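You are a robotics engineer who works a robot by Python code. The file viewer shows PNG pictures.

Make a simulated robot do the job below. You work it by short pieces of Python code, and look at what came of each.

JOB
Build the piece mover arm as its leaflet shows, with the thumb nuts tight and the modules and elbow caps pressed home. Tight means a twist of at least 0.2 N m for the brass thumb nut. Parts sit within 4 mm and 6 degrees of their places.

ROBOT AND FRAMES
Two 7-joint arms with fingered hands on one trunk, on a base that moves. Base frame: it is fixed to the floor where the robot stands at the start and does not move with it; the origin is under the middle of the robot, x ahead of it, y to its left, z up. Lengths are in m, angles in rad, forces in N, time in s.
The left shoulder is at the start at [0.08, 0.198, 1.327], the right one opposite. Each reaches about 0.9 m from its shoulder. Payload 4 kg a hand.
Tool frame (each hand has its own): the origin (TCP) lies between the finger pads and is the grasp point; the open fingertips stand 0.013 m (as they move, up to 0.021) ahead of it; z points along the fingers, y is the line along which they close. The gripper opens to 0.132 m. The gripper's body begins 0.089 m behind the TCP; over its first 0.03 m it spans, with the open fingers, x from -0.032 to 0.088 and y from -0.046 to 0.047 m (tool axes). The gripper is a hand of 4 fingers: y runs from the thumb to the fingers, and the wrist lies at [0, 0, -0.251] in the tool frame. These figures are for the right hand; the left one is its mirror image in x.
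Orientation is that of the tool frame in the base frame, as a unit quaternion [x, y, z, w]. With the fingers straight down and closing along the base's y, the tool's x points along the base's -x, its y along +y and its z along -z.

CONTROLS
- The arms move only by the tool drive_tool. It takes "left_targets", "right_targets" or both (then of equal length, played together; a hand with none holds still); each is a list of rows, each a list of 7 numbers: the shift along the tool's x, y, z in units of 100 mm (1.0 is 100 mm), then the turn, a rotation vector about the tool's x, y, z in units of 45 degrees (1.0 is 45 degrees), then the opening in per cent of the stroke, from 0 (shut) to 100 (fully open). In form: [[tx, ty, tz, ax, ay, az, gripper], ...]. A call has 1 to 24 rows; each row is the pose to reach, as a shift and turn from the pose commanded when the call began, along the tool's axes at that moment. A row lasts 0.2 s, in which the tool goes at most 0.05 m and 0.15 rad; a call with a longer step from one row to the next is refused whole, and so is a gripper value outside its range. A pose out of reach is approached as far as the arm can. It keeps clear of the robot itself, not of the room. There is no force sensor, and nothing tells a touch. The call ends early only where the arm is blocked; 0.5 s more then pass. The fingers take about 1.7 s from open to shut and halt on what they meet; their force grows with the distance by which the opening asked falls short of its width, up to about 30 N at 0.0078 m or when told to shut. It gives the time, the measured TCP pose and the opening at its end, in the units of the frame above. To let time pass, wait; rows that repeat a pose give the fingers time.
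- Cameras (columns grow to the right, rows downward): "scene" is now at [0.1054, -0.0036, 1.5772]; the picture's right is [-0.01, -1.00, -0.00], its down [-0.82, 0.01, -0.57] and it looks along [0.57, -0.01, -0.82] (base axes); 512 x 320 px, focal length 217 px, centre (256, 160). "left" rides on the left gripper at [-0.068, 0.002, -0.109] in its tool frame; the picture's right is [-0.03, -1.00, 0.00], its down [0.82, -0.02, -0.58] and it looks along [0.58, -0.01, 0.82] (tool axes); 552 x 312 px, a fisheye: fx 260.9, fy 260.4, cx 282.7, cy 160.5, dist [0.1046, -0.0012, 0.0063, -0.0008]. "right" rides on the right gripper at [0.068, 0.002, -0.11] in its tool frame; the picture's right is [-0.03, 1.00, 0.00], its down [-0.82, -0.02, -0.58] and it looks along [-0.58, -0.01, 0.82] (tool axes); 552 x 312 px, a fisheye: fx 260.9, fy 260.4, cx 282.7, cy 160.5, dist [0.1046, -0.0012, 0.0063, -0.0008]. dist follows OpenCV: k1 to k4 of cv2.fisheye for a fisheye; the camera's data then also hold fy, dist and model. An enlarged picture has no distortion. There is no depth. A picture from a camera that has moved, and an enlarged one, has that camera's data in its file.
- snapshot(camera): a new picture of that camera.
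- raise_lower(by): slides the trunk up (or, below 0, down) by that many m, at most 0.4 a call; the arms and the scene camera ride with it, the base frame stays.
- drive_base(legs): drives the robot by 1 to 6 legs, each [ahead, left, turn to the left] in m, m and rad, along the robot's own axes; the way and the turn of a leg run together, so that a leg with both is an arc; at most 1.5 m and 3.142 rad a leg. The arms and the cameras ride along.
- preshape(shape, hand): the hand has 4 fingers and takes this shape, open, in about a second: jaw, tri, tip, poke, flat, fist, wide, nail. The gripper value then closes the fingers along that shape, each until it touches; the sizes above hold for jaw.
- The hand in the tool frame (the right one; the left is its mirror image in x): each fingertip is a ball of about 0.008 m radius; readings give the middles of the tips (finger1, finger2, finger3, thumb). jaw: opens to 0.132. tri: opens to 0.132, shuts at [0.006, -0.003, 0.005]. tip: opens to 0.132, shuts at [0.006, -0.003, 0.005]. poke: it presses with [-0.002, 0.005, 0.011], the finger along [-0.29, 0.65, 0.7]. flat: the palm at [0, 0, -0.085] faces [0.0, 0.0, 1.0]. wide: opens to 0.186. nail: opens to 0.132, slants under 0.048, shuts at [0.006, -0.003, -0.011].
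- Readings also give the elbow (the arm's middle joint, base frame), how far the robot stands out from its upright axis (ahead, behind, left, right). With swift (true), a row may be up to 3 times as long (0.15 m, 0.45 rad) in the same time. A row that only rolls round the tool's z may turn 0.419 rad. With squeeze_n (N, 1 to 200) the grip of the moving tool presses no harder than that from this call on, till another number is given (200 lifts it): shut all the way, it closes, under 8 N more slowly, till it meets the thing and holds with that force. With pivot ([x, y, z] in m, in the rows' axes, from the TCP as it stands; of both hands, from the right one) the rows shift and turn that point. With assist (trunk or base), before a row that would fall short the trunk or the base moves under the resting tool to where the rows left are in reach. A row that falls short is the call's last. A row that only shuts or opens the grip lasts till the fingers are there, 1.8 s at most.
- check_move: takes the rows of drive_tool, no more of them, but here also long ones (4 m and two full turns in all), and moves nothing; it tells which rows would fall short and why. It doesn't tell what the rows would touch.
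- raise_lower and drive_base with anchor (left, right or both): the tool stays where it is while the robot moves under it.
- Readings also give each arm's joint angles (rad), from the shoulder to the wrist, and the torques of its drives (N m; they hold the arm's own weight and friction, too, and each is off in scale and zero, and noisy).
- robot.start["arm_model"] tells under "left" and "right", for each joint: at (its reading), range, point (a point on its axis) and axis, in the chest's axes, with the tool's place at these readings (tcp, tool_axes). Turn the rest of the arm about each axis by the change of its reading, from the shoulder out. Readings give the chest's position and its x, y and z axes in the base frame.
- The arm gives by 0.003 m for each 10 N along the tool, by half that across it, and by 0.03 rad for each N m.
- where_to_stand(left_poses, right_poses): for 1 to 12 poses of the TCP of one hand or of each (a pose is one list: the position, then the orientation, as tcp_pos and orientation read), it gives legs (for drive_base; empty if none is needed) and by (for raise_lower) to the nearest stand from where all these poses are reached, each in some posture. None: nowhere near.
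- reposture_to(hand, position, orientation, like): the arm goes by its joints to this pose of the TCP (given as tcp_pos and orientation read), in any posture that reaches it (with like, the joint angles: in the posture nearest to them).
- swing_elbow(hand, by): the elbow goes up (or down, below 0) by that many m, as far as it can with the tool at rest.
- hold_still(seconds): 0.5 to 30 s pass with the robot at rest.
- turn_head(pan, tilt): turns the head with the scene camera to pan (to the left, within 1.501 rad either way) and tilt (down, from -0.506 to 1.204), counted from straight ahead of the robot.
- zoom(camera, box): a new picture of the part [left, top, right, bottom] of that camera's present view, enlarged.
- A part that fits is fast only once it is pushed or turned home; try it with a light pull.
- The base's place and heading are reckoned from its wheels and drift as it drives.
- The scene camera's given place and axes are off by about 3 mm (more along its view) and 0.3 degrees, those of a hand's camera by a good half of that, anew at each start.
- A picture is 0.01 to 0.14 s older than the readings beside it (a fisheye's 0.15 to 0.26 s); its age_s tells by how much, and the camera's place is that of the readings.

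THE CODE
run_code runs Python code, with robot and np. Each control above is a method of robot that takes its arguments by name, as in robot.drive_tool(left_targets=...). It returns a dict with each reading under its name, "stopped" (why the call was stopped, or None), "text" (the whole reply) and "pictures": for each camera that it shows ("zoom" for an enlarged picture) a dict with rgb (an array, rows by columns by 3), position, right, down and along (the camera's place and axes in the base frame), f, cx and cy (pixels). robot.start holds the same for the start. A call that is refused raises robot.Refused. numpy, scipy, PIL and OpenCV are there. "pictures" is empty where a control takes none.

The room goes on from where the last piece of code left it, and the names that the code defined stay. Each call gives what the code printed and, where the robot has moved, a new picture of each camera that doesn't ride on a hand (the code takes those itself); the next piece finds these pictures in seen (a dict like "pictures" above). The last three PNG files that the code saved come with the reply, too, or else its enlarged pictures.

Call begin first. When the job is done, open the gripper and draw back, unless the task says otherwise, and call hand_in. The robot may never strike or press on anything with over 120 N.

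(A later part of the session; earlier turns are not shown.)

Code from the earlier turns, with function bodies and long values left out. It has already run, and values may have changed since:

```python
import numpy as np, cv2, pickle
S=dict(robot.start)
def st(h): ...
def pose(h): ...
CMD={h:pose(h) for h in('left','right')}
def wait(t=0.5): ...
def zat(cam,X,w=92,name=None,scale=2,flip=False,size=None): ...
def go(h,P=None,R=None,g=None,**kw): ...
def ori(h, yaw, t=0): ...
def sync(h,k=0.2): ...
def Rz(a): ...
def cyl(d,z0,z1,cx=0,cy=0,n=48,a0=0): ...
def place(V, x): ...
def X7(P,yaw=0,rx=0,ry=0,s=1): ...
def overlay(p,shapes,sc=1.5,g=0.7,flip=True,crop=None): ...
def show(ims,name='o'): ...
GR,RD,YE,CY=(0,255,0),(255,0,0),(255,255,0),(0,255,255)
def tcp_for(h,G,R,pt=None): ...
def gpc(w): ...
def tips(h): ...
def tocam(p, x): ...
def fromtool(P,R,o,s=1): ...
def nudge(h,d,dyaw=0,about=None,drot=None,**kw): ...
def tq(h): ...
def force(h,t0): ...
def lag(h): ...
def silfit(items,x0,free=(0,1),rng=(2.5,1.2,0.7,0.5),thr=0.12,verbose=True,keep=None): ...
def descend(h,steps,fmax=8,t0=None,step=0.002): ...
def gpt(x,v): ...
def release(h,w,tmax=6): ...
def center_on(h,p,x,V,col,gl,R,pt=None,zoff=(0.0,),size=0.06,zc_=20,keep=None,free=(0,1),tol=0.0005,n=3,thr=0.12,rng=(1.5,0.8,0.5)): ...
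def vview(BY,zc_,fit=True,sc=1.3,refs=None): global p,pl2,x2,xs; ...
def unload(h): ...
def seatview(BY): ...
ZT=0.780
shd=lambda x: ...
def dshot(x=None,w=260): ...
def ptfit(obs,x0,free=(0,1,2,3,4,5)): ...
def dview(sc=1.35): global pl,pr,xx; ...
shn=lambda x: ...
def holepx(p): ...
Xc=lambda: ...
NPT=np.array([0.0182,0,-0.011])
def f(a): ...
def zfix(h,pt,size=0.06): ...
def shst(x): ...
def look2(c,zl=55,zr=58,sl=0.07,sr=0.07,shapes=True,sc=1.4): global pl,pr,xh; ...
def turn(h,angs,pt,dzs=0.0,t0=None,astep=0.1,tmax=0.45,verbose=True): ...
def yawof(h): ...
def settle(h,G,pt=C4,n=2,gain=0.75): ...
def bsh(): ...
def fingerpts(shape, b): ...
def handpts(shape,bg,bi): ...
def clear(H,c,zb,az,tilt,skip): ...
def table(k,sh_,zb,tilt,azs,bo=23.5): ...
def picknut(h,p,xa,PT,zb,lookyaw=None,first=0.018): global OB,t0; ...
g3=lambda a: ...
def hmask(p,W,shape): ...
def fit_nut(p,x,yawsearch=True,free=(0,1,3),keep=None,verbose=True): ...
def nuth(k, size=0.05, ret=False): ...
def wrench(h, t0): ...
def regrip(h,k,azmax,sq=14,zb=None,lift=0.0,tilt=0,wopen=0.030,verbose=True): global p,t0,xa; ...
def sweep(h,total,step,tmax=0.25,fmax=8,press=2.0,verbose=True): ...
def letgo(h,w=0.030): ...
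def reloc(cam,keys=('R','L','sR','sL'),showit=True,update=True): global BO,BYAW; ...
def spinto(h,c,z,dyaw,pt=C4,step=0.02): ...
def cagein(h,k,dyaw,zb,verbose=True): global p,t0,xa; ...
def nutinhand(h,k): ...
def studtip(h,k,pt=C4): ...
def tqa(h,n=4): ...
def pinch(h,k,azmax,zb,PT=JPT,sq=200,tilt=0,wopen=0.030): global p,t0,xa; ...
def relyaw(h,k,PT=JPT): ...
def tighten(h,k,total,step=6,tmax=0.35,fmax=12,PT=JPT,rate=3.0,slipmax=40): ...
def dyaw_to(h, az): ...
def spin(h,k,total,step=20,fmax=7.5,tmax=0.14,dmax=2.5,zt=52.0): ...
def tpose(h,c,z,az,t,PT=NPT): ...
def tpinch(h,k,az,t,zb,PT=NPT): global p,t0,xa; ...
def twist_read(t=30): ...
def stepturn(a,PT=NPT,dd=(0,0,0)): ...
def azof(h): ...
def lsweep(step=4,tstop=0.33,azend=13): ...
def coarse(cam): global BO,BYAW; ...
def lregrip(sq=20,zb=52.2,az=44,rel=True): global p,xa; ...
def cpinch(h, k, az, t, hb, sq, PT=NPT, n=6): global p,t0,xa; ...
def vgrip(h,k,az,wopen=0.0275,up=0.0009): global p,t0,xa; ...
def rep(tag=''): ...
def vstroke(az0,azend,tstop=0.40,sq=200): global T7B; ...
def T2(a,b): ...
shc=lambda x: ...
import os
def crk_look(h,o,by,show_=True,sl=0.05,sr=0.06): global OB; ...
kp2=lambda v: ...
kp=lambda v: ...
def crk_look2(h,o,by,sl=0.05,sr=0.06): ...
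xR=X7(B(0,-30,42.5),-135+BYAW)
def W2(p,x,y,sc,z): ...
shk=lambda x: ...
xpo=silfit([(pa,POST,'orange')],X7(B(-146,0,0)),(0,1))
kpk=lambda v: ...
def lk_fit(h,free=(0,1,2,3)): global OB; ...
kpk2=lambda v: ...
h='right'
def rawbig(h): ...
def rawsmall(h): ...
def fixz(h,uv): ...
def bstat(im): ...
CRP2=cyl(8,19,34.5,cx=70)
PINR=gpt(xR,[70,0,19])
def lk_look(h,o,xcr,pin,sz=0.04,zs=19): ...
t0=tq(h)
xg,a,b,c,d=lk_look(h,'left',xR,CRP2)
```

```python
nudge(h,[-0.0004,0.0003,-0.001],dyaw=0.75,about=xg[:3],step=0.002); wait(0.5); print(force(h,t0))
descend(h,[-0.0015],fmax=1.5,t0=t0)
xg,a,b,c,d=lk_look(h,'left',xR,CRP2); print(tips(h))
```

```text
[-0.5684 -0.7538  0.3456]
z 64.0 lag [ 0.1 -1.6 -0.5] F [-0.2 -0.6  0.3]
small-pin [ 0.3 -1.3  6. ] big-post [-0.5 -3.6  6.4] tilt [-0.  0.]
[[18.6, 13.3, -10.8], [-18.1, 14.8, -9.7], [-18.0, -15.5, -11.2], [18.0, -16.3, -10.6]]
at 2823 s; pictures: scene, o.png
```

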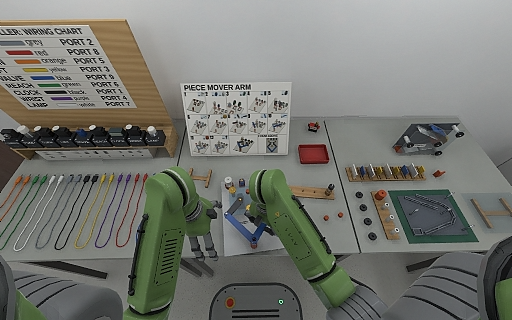

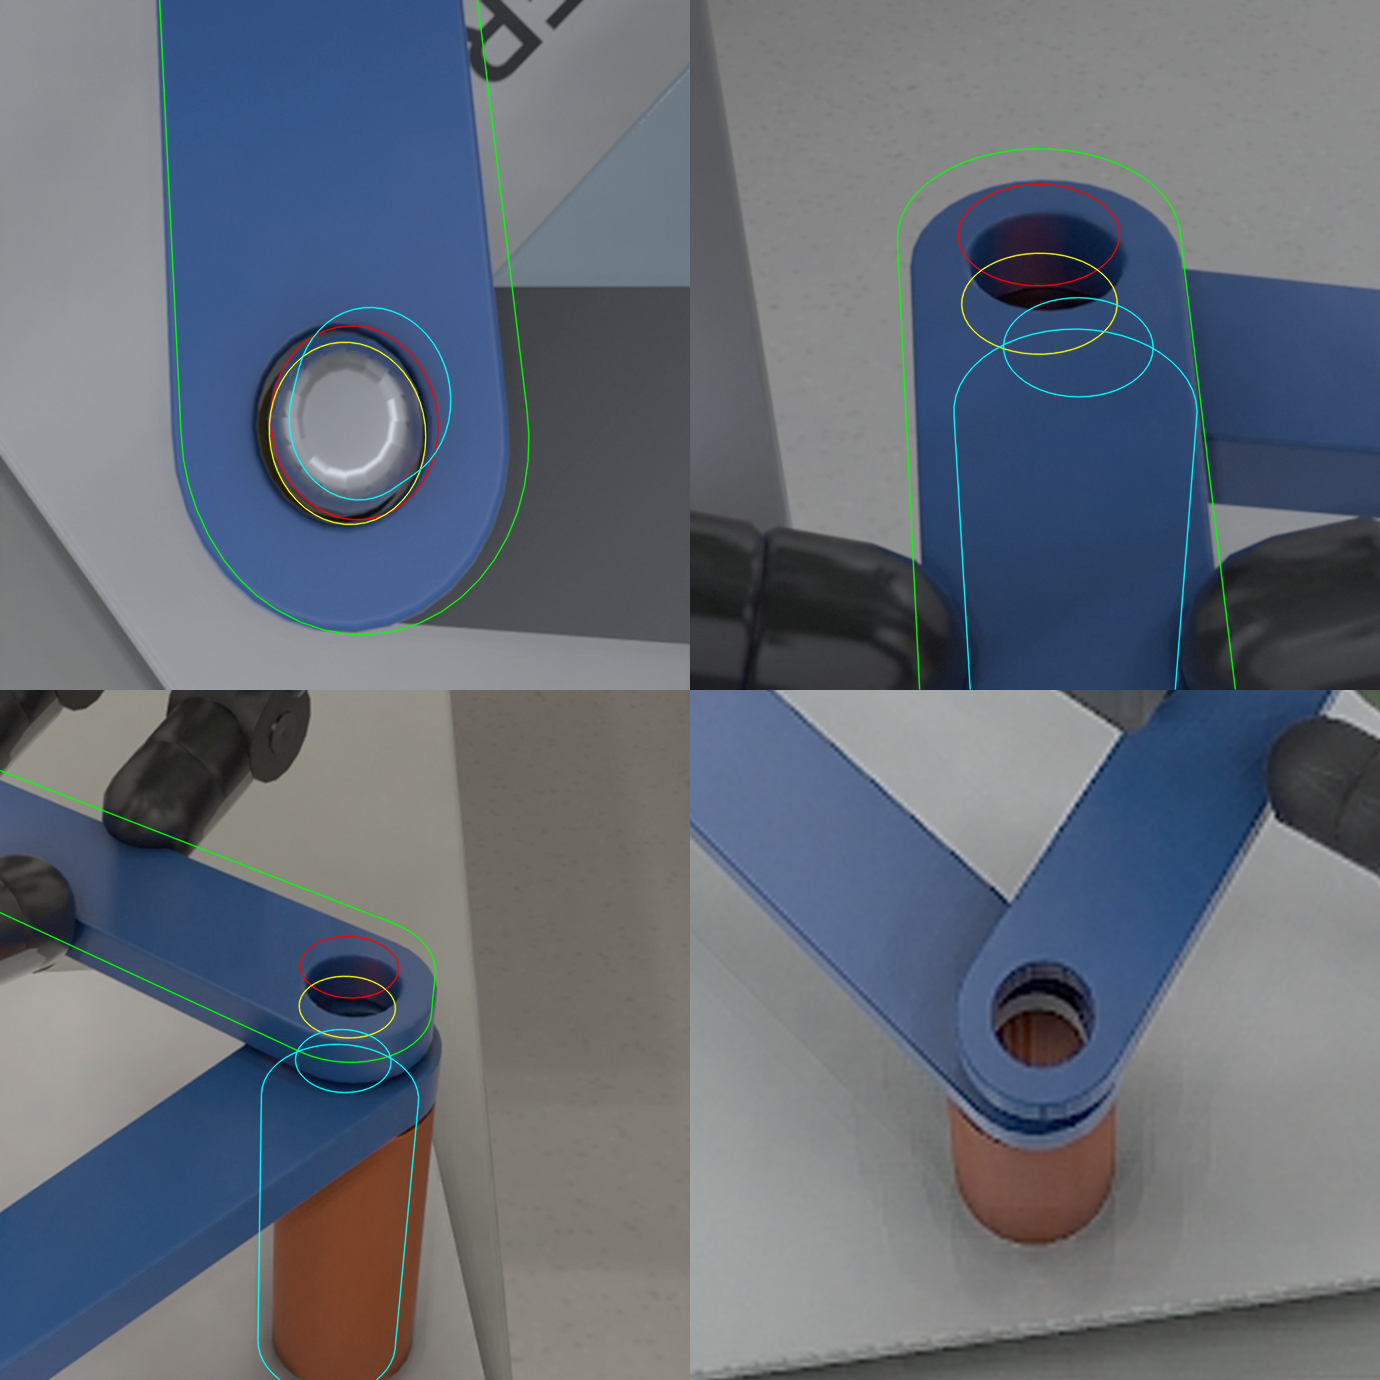

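```python
nudge(h,[-0.001,0.0012,-0.0005],step=0.002); wait(0.5); print(force(h,t0))
xg,a,b,c,d=lk_look(h,'left',xR,CRP2); print(tips(h))
```

```text
[-0.4028 -0.2406  0.2262]
small-pin [-0.8  0.6  5.2] big-post [-1.5 -1.6  5.6] tilt [-0.1 -0. ]
[[18.6, 13.3, -10.8], [-18.1, 14.8, -9.7], [-18.0, -15.5, -11.2], [18.0, -16.3, -10.6]]
at 2824 s; pictures: scene, o.png
```

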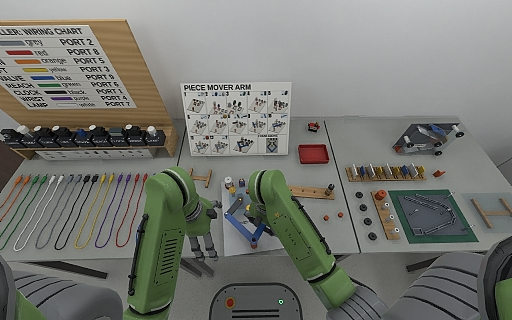

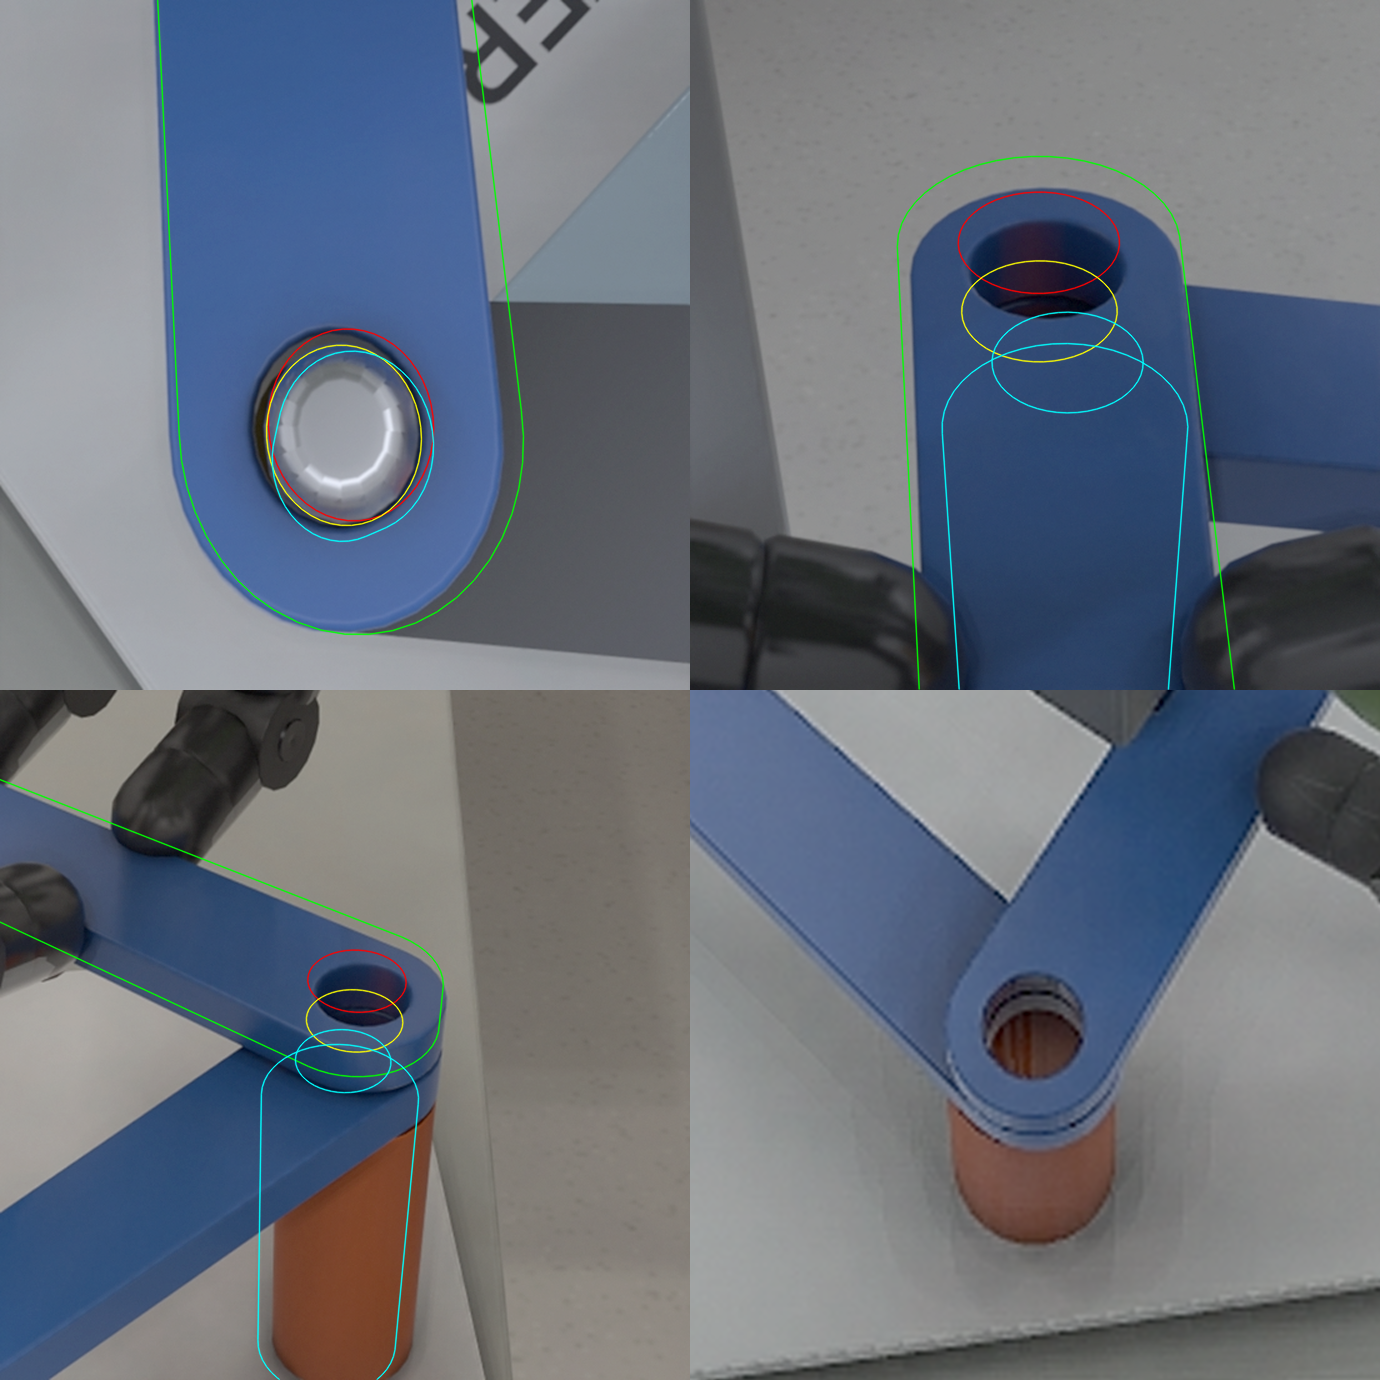

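```python
descend(h,[-0.0012,-0.001,-0.0008,-0.0008],fmax=1.0,t0=t0)
xg,a,b,c,d=lk_look(h,'left',xR,CRP2); print(tips(h))
```

```text
z 61.9 lag [ 0.2  0.5 -0.9] F [-0.2 -0.2 -0. ]
z 62.5 lag [-0.2  0.2  0.7] F [ 0.4 -0.5 -0.2]
z 61.8 lag [-0.9  0.1  0.8] F [-0.8 -1.6 -1.9]
small-pin [-1.2  0.9  3.1] big-post [-1.9 -1.4  3.9] tilt [0.1 0.1]
[[17.2, 13.1, -10.5], [-18.2, 15.3, -10.7], [-18.0, -15.5, -11.2], [18.0, -16.3, -10.6]]
at 2827 s; pictures: scene, o.png
```

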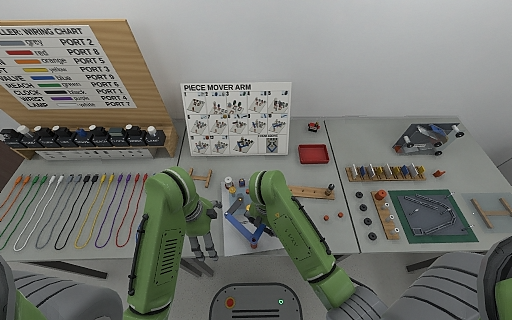

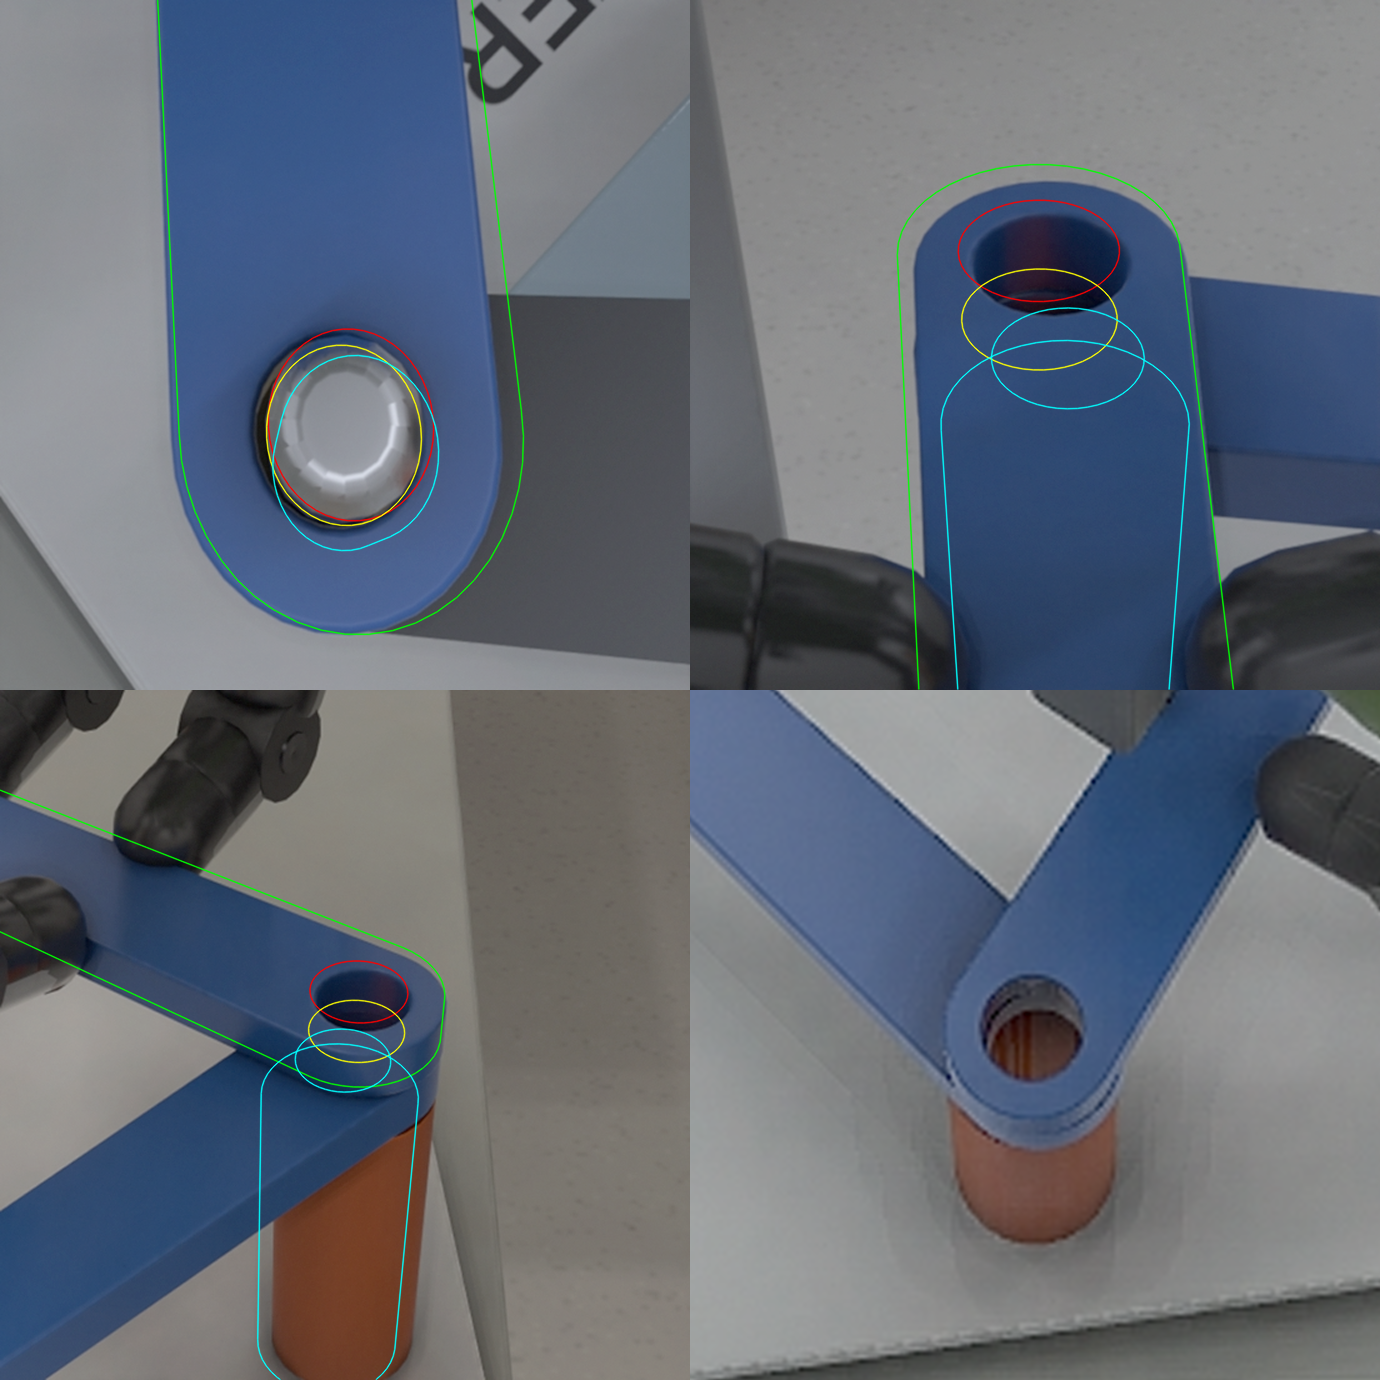

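```python
release(h,0.036)
nudge(h,[0,0,0.012],step=0.004); nudge(h,[0,0,0.05],step=0.01); wait(0.6)
def postlook():
    c=zat('left',xpo[:3]+[0,0,0.06],size=0.06); d=zat('scene',xpo[:3]+[0,0,0.065],size=0.06)
    return [overlay(c,[],1.25),cv2.resize(overlay(d,[],4,flip=False)[:,384:1664][295:985,295:985],(690,690))]
e=zat('left',PINR,size=0.06)
show(postlook()+[overlay(e,[],1.25)],'o')
```

```text
released after 0 [[18.2, 25.7, -11.1], [-17.7, 26.0, -10.8], [-18.8, -26.2, -9.9], [17.7, -25.3, -10.9]]
at 2832 s; pictures: scene
```

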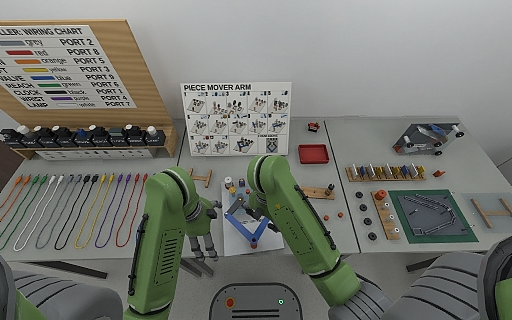

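View o.png

```text
The path o.png is not an absolute path, it should start with `/`. Maybe you meant /o.png?
```

```python
print(os.getcwd())
e=zat('left',PINR,size=0.06)
show(postlook(),'o2'); show(overlay(e,[],1.25),'o')
```

```text
/workdir/runs/start0
at 2832 s; pictures: o2.png, o.png
```

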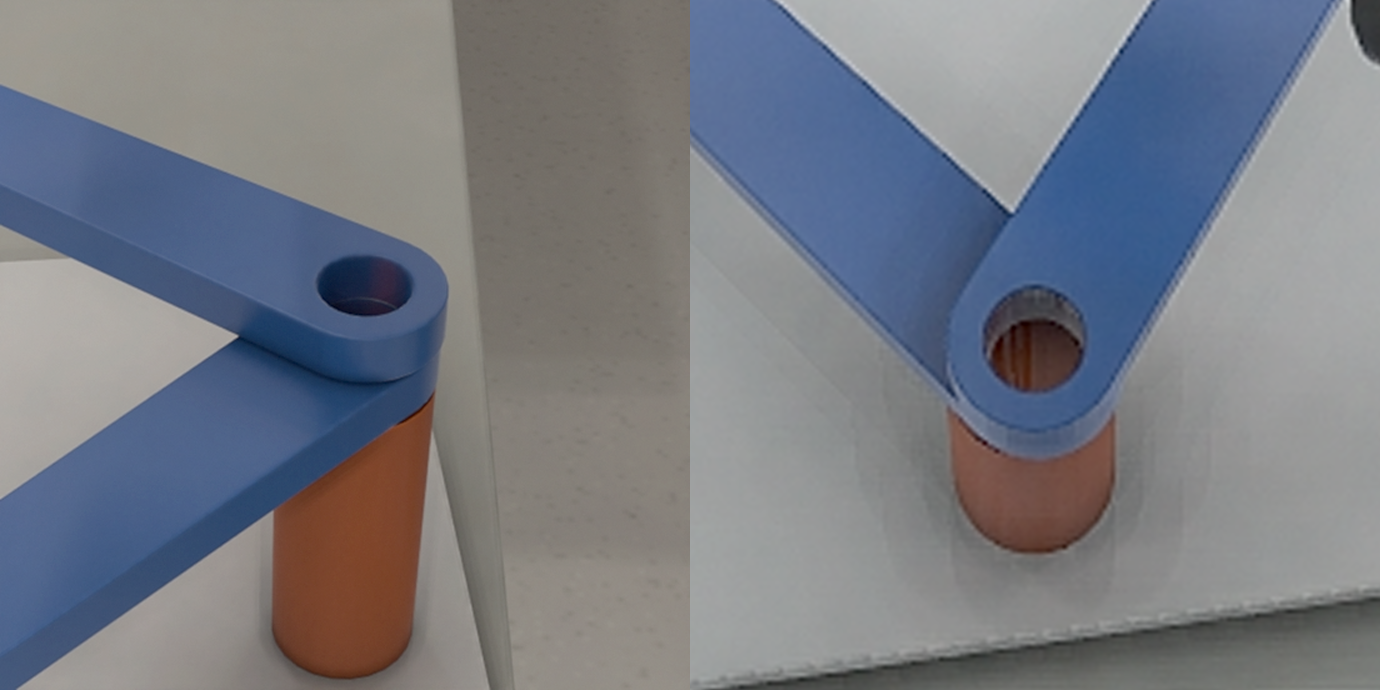

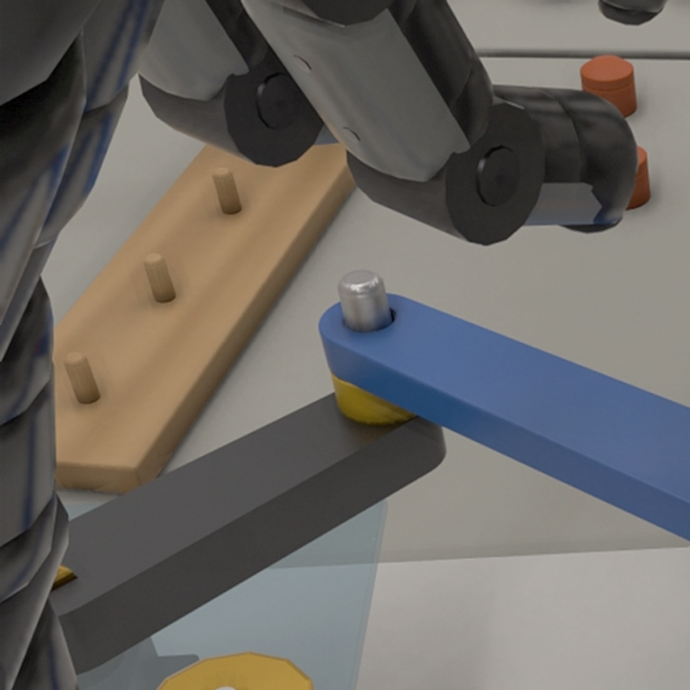

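```python
go(h,[0.42,-0.10,0.93],step=0.02); R=ori(h,90,0)
go(h,[0.44,-0.24,0.92],R,step=0.025); wait(); sync(h,0.4)
go(h,g=gpc(0.028))
go(h,tcp_for(h,[0.438,-0.258,ZT+0.0075+0.04],R,NPT),R,step=0.015); wait(0.8); st(h); print(tips(h))
CAP=cyl(15.5,0,11)
xa=X7([0.438,-0.258,ZT]); xb=X7([0.447,-0.304,ZT])
p=zat(h,xa[:3]+[0,0,0.005],size=0.05); q=zat(h,xb[:3]+[0,0,0.005],size=0.05); r_=zat('left',xa[:3]+[0,0,0.005],size=0.05)
xa=silfit([(p,CAP,'orange')],xa,(0,1,6),rng=(4,2,1,0.5)); xb=silfit([(q,CAP,'orange')],xb,(0,1,6),rng=(4,2,1,0.5))
show([overlay(p,[(place(CAP,xa),GR)],1.25),overlay(q,[(place(CAP,xb),GR)],1.25),overlay(r_,[(place(CAP,xa),GR)],1.25)],'o')
```

```text
["right hand out of reach, approached as far as the arm can: row 8 (row 8: the arm would meet the robot's body; short by 0.008 m and 0.052 rad)"]
right t=2839.6 [ 0.4386 -0.2412  0.8177] z [ 0.0041 -0.0018 -1.    ] yaw 90.4 w 0.0272 q [ 0.154 -0.572  0.923  1.557  2.199  2.445 -1.103]
[[17.6, 22.3, -10.6], [-17.8, 21.7, -10.5], [-18.3, -22.2, -10.6], [17.9, -22.5, -11.3]]
fit [ 439.  -257.5  780. ] ang [0. 0. 0.] s 1.040 d [1.  0.5 0. ] n 58/58 med 0.04
few edges 0
at 2840 s; pictures: scene
```

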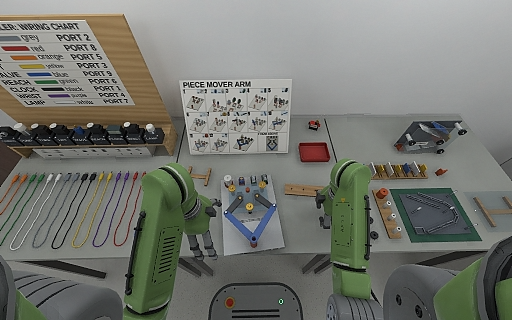

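```python
show([overlay(p,[(place(CAP,xa),GR)],1.2),overlay(q,[(place(CAP,xb),GR)],1.2),overlay(r_,[(place(CAP,xa),GR)],1.2)],'o')
for H_ in (10,11,12,13):
    y=silfit([(p,cyl(16,0,H_),'orange')],X7(xa[:3]),(0,1,6))
print(lag(h))
```

```text
fit [ 439.  -257.2  780. ] ang [0. 0. 0.] s 1.025 d [0.  0.3 0. ] n 57/58 med 0.10
fit [ 439.  -257.5  780. ] ang [0. 0. 0.] s 1.008 d [ 0. -0.  0.] n 58/58 med 0.04
fit [ 439.  -257.7  780. ] ang [0. 0. 0.] s 0.990 d [-0.  -0.2  0. ] n 60/60 med 0.02
fit [ 439. -258.  780.] ang [0. 0. 0.] s 0.973 d [-0.  -0.5  0. ] n 60/60 med 0.08
[ 0.5799 -1.3997  1.2   ]
at 2840 s; pictures: o.png
```

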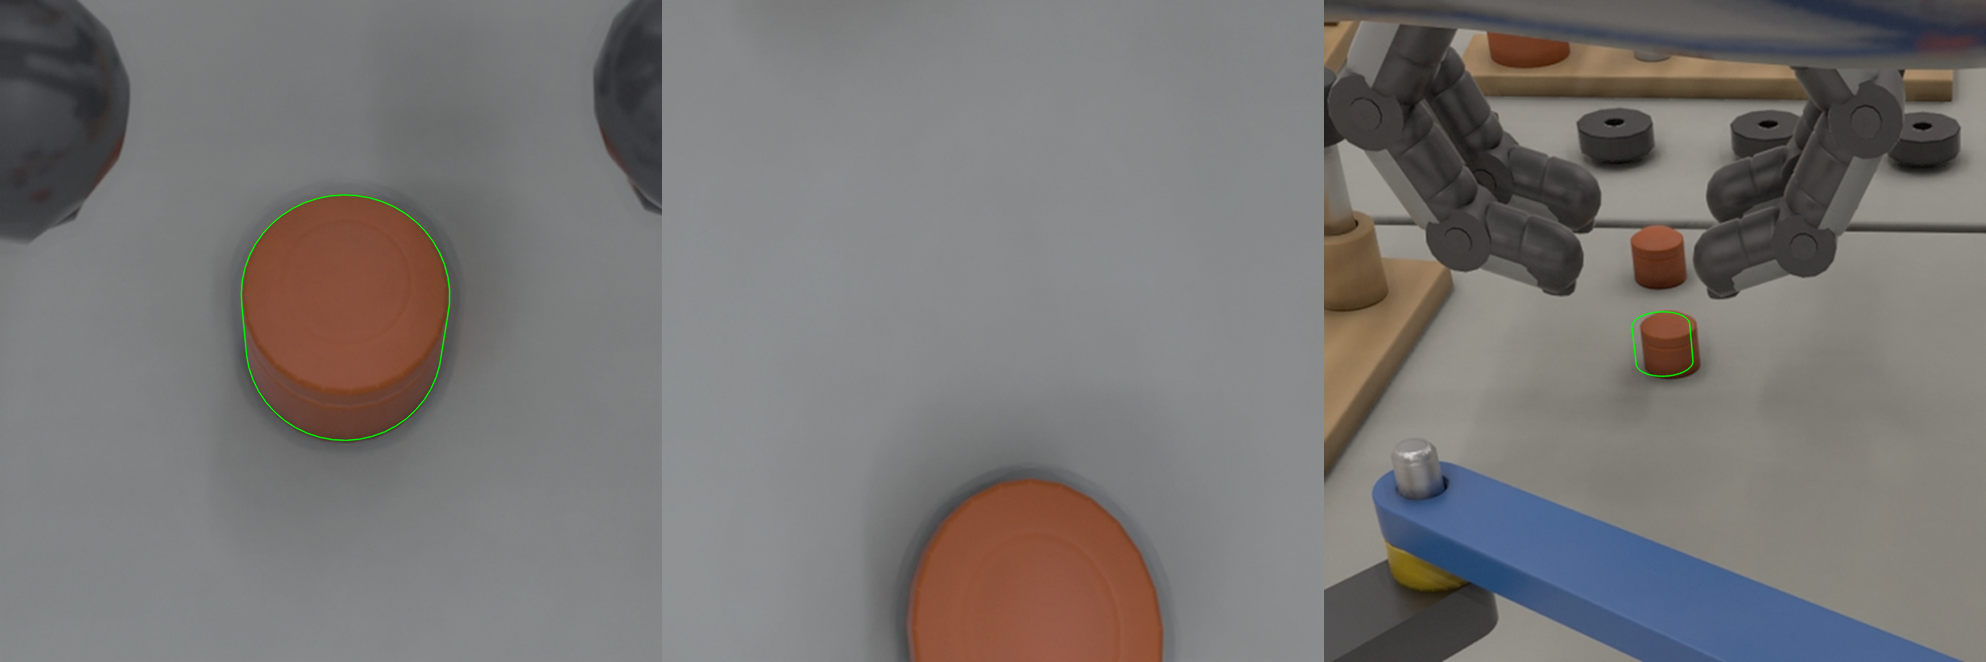

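```python
CAP=cyl(16,0,11.7); xa[6]=1
kpc=lambda v:abs(v[0])<6.5
p,xa=center_on(h,p,xa,CAP,'orange',[0,0,8.4],R,pt=NPT,zoff=(0.012,0.0),size=0.05,zc_=6,keep=None,tol=0.0005,n=4)
show([overlay(p,[(place(CAP,xa),GR)],1.5),overlay(zat('left',xa[:3]+[0,0,0.005],size=0.05),[],1.5)],'o'); st(h); print(tips(h))
```

```text
err [-0.1 -0.2  0.3] [ 439.  -258.8  780. ]
right t=2842.7 [ 0.4395 -0.2405  0.7765] z [ 0.0015  0.0013 -1.    ] yaw 89.8 w 0.0272 q [ 0.15  -0.515  0.778  1.553  2.313  2.283 -0.977]
[[17.6, 22.3, -10.6], [-17.8, 21.7, -10.5], [-18.3, -22.2, -10.6], [17.9, -22.5, -11.3]]
at 2843 s; pictures: scene, o.png
```

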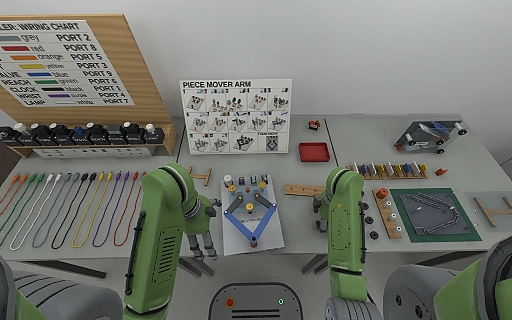

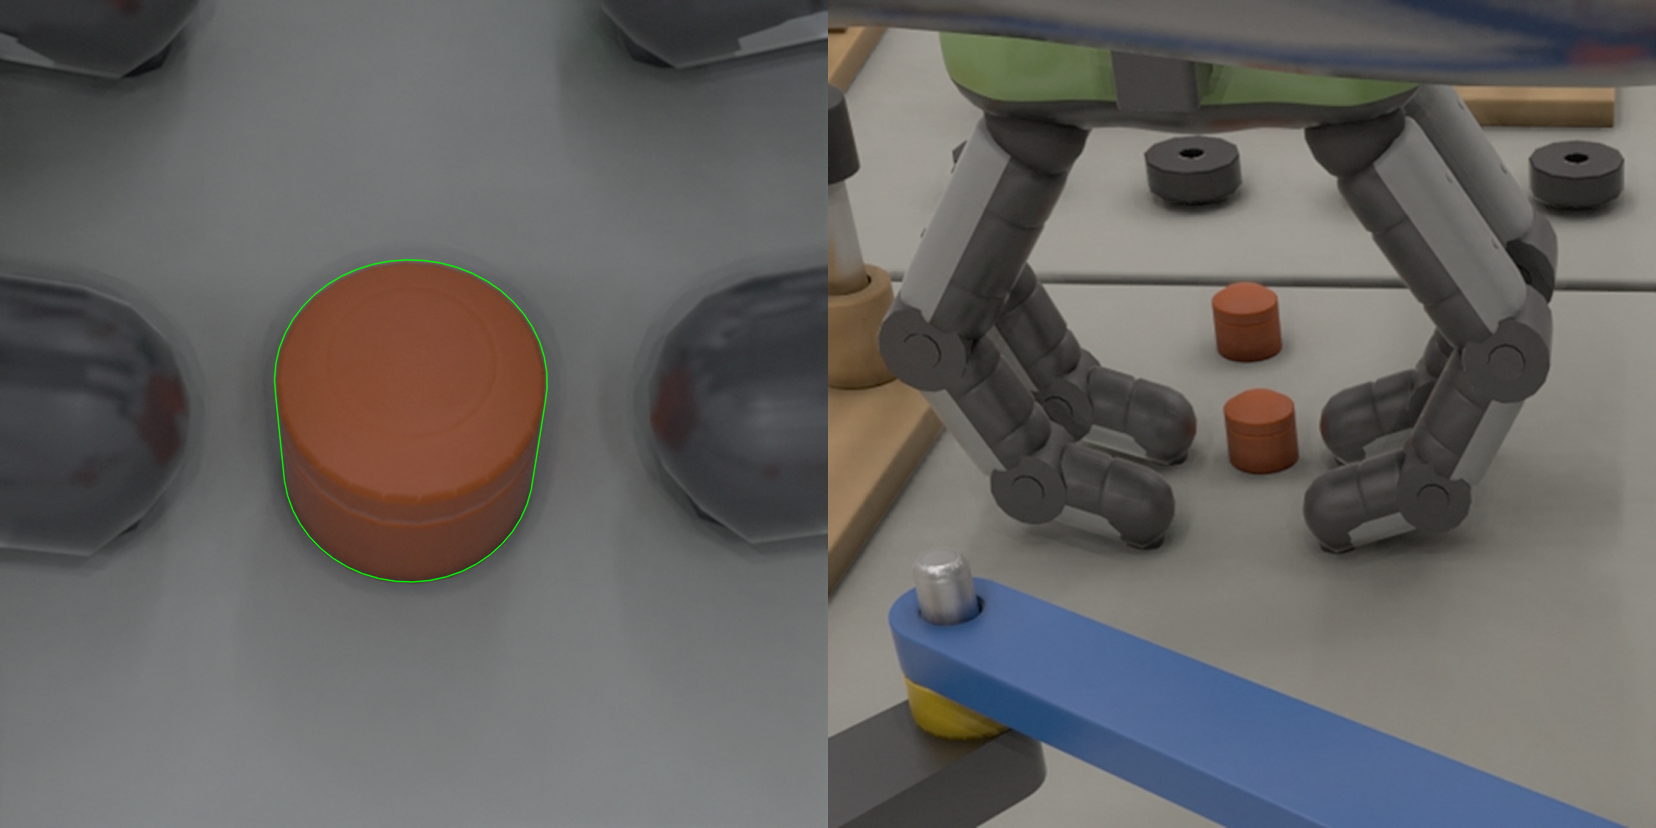

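```python
go(h,g=0,squeeze_n=10); wait(1.5); print(tips(h),S[h+'_grip_width'])
nudge(h,[0,0,0.004],step=0.002); nudge(h,[0,0,0.026],step=0.006); wait(0.6); print(tips(h))
xg=xa.copy(); xg[2]+=0.030
p=zat(h,xg[:3]+[0,0,0.006],size=0.05); xg=silfit([(p,CAP,'orange')],xg,(0,1),keep=kpc); OB=tocam(p,xg); print(OB[0]*1000)
y=silfit([(p,CAP,'orange')],xg,(0,1,4),keep=kpc)
q=zat('left',xg[:3]+[0,0,0.005],size=0.05)
show([overlay(p,[(place(CAP,xg),GR),(place(cyl(16,11.7,11.7),xg),YE)],1.5),overlay(q,[(place(CAP,xg),GR)],1.5)],'o')
```

```text
[[17.7, 12.0, -12.7], [-18.0, 6.1, -11.9], [-18.3, -5.9, -12.1], [17.6, -13.9, -11.7]] 0.0057
[[17.8, 12.0, -11.0], [-18.0, 6.1, -11.9], [-18.3, -5.9, -12.1], [17.6, -13.9, -11.7]]
fit [ 439.2 -258.1  810. ] ang [0. 0. 0.] s 1.000 d [0.3 0.7 0. ] n 28/28 med 0.04
[18.2818 -0.9914 -3.3971]
fit [ 439.2 -258.   810. ] ang [0.  1.1 0. ] s 1.000 d [0.  0.1 0. ] n 28/28 med 0.02
at 2848 s; pictures: scene, o.png
```

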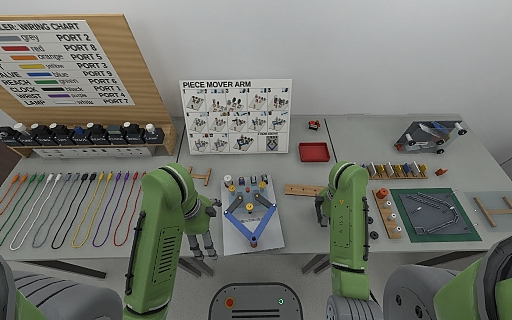

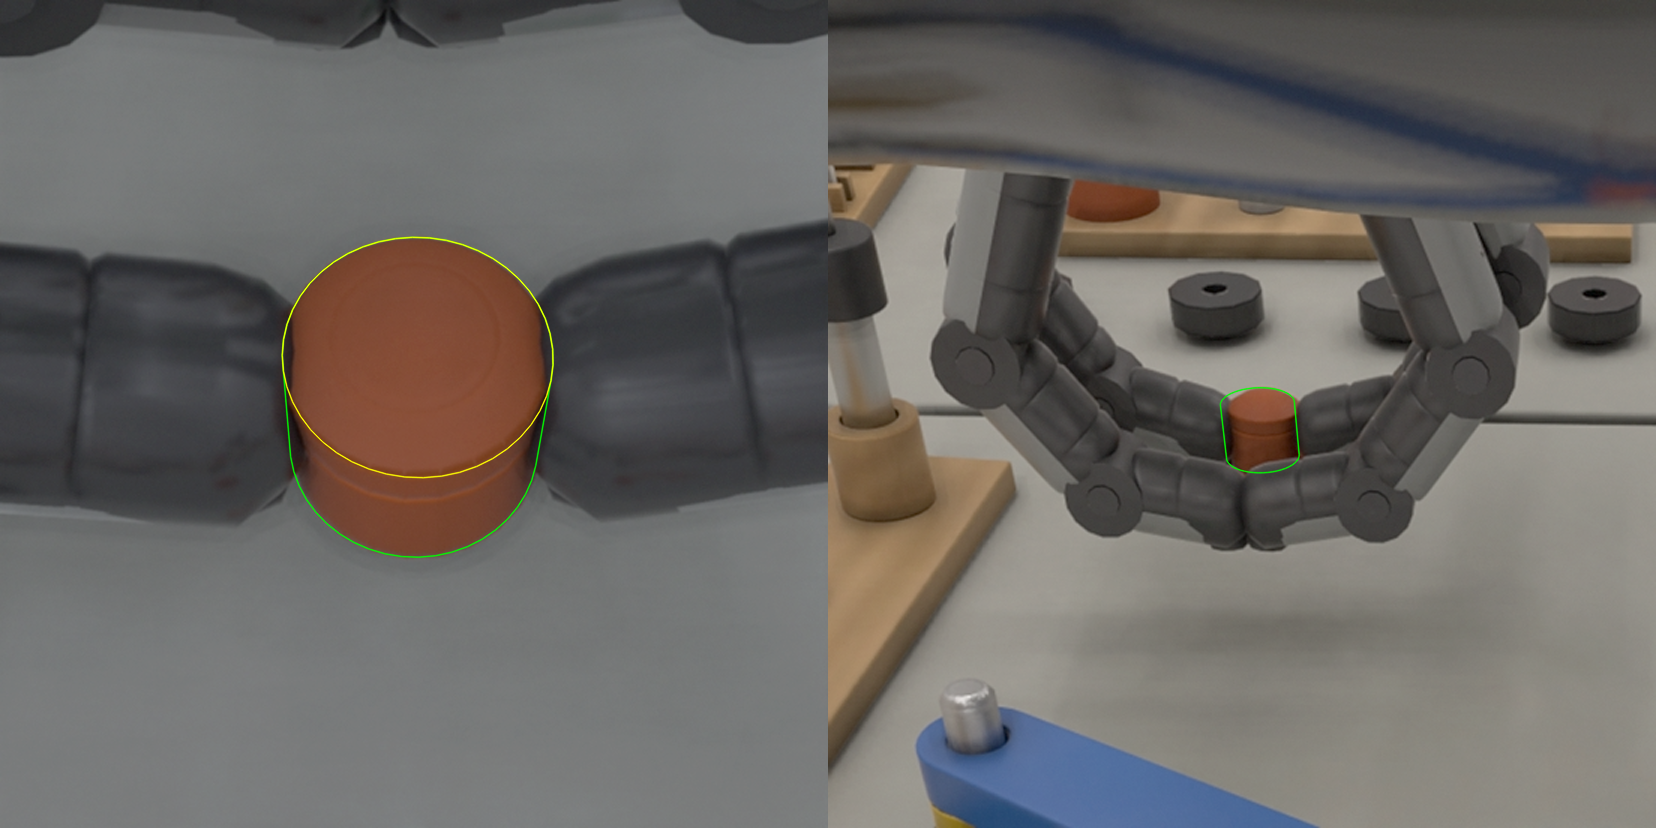

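```python
PINT=gpt(xR,[70,0,34.5])+[-0.001,0.001,0]; print(PINT)
R=ori(h,-25,0); P=PINT+[0,0,0.025]-R.apply(OB[0])
go(h,[CMD[h][0][0],CMD[h][0][1],0.90],step=0.012)
go(h,[0.45,-0.16,0.905],ori(h,30,0),step=0.02,astep=0.12)
go(h,[P[0],P[1],0.905],R,step=0.02,astep=0.12); wait(); sync(h,0.4)
go(h,P,R,step=0.008); 
go('left',[0.385,0.085,0.925],ori('left',-72,8),step=0.02); wait(0.6); sync(h,0.3); st(h); print(tips(h))
PINM=np.vstack([cyl(8,-8.5,-1.5),cyl(7,-0.4,-0.4),cyl(5.2,0,0)])
xp=X7(PINT)
def cap_look(xp,xpl,sz=0.06,fit=True):
    global OB
    xg=fromtool(*pose(h),OB); c=(xg[:3]+[0,0,0.005]+xp[:3])/2
    p=zat(h,c,size=sz); q=zat('left',c,size=sz); xg=fromtool(p['P'],p['R'],OB)
    if fit:
        xg=silfit([(p,CAP,'orange')],xg,(0,1),keep=lambda v:abs((Rz(xg[3]-yawof(h)).apply(v))[1])<6.5); OB=tocam(p,xg)
    xl=silfit([(q,CAP,'orange')],xg,(0,1),rng=(3,1.5,0.8,0.5))
    print('cap-pin own',((xg[:3]-xp[:3])*1000).round(1),'left',((xl[:3]-xpl[:3])*1000).round(1))
    show([overlay(p,[(place(CAP,xg),GR),(place(PINM,xp),CY)],1.75),overlay(q,[(place(CAP,xl),GR),(place(PINM,xpl),CY)],1.75)],'o')
    return p,q,xg,xl
p,q,xg,xl=cap_look(xp,xp,0.07)
```

```text
[ 0.453  -0.0643  0.865 ]
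STOPPED: stopped in row 8 (right hand): the arm was blocked (arm near the robot's body); the commanded pose is now the measured one
["right hand out of reach, approached as far as the arm can: row 8 (row 8: the arm would meet the robot's body; short by 0.01 m and 0.0 rad)"]
right t=2858.0 [ 0.4699 -0.0702  0.8846] z [ 0.0007 -0.0044 -1.    ] yaw -24.8 w 0.0056 q [-0.365 -0.463  1.103  1.309  2.119  2.543  1.349]
[[17.8, 12.0, -11.0], [-18.0, 6.1, -11.9], [-18.3, -5.9, -12.1], [17.6, -13.9, -11.7]]
fit [453.1 -63.8 888.9] ang [-114.6   -0.1   -0.1] s 1.000 d [0. 0. 0.] n 28/28 med 0.06
fit [452.7 -65.8 888.9] ang [-114.6   -0.1   -0.1] s 1.000 d [-0.4 -2.   0. ] n 39/77 med 0.09
cap-pin own [ 0.2  0.4 23.9] left [-0.2 -1.5 23.9]
at 2858 s; pictures: scene, o.png
```

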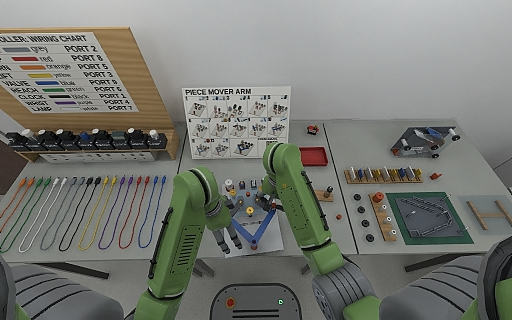

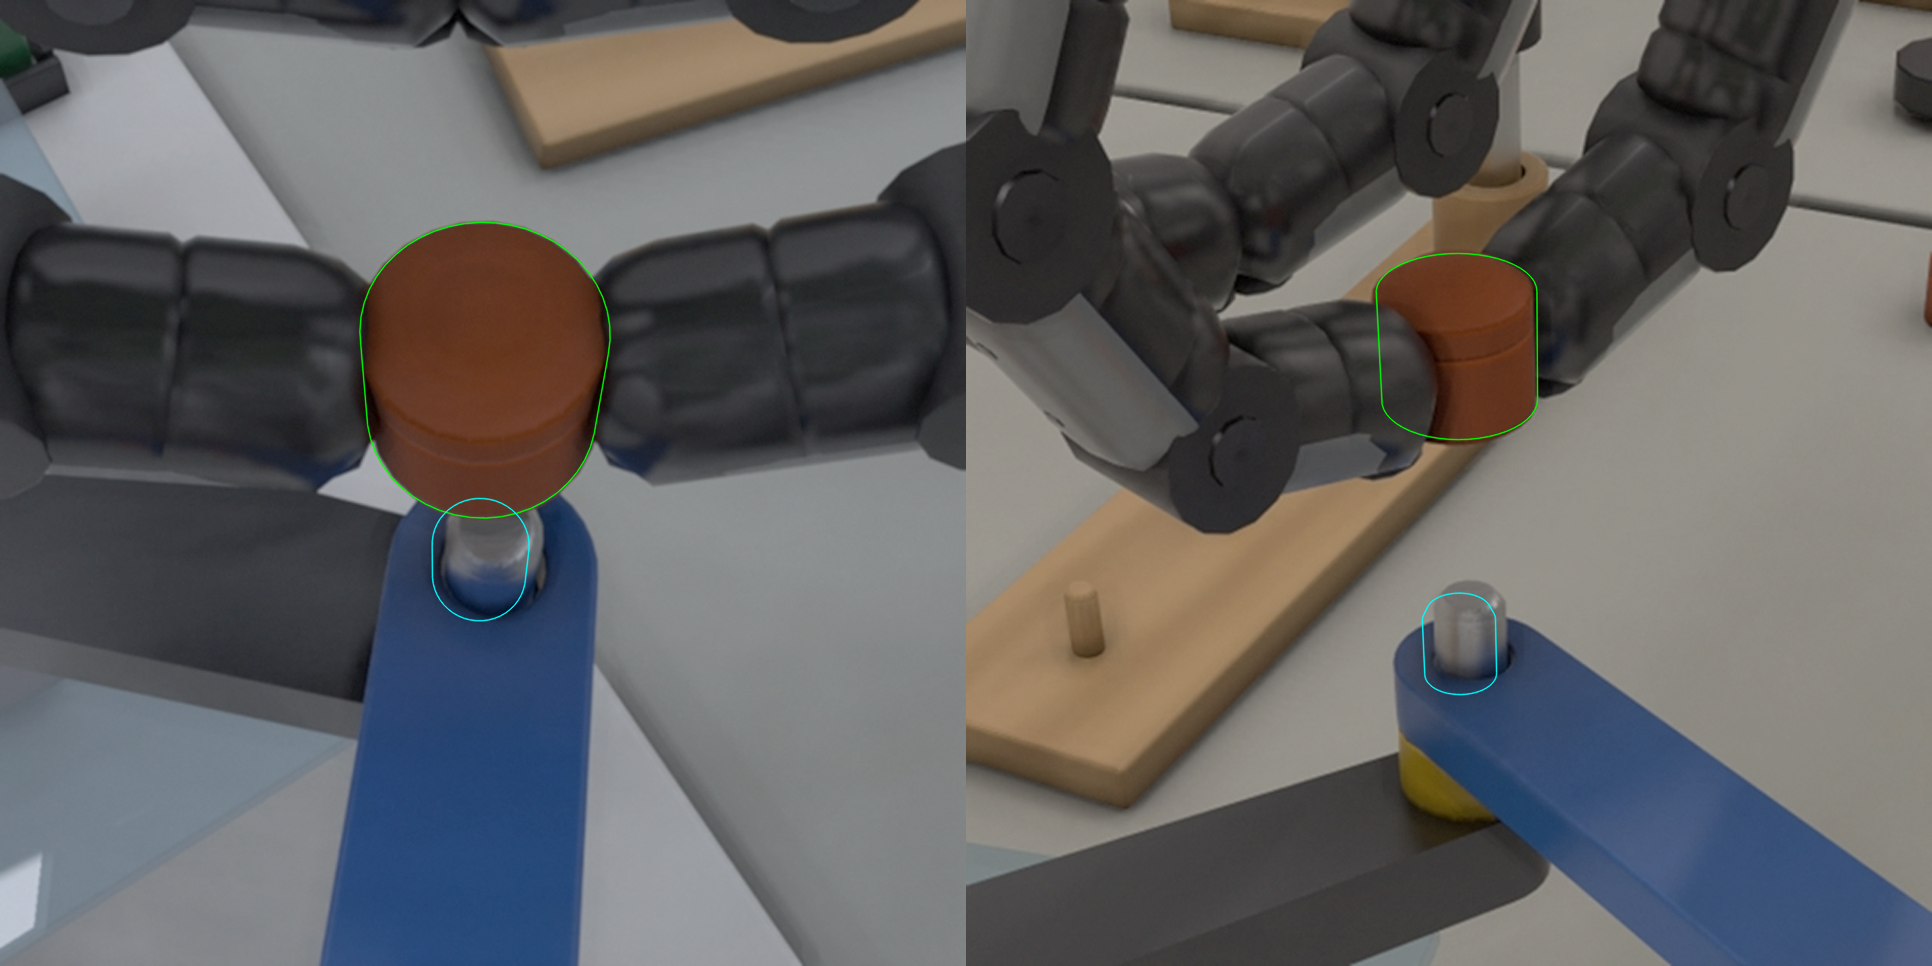

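```python
xpl=xp.copy(); xpl[:3]+=[-0.00025,-0.00235,0]; xp[:3]+=[0.00055,-0.0015,0]
nudge(h,[0.0003,-0.0018,-0.020],step=0.005); wait(0.6); t0=tq(h)
p,q,xg,xl=cap_look(xp,xpl,0.05)
```

```text
fit [452.7 -66.3 869.9] ang [-114.7   -0.2   -0.1] s 1.000 d [ 0. -0.  0.] n 28/28 med 0.04
fit [451.6 -69.  869.9] ang [-114.7   -0.2   -0.1] s 1.000 d [-1.1 -2.6  0. ] n 45/76 med 0.07
cap-pin own [-0.8 -0.6  4.9] left [-1.1 -2.4  4.9]
at 2861 s; pictures: scene, o.png
```

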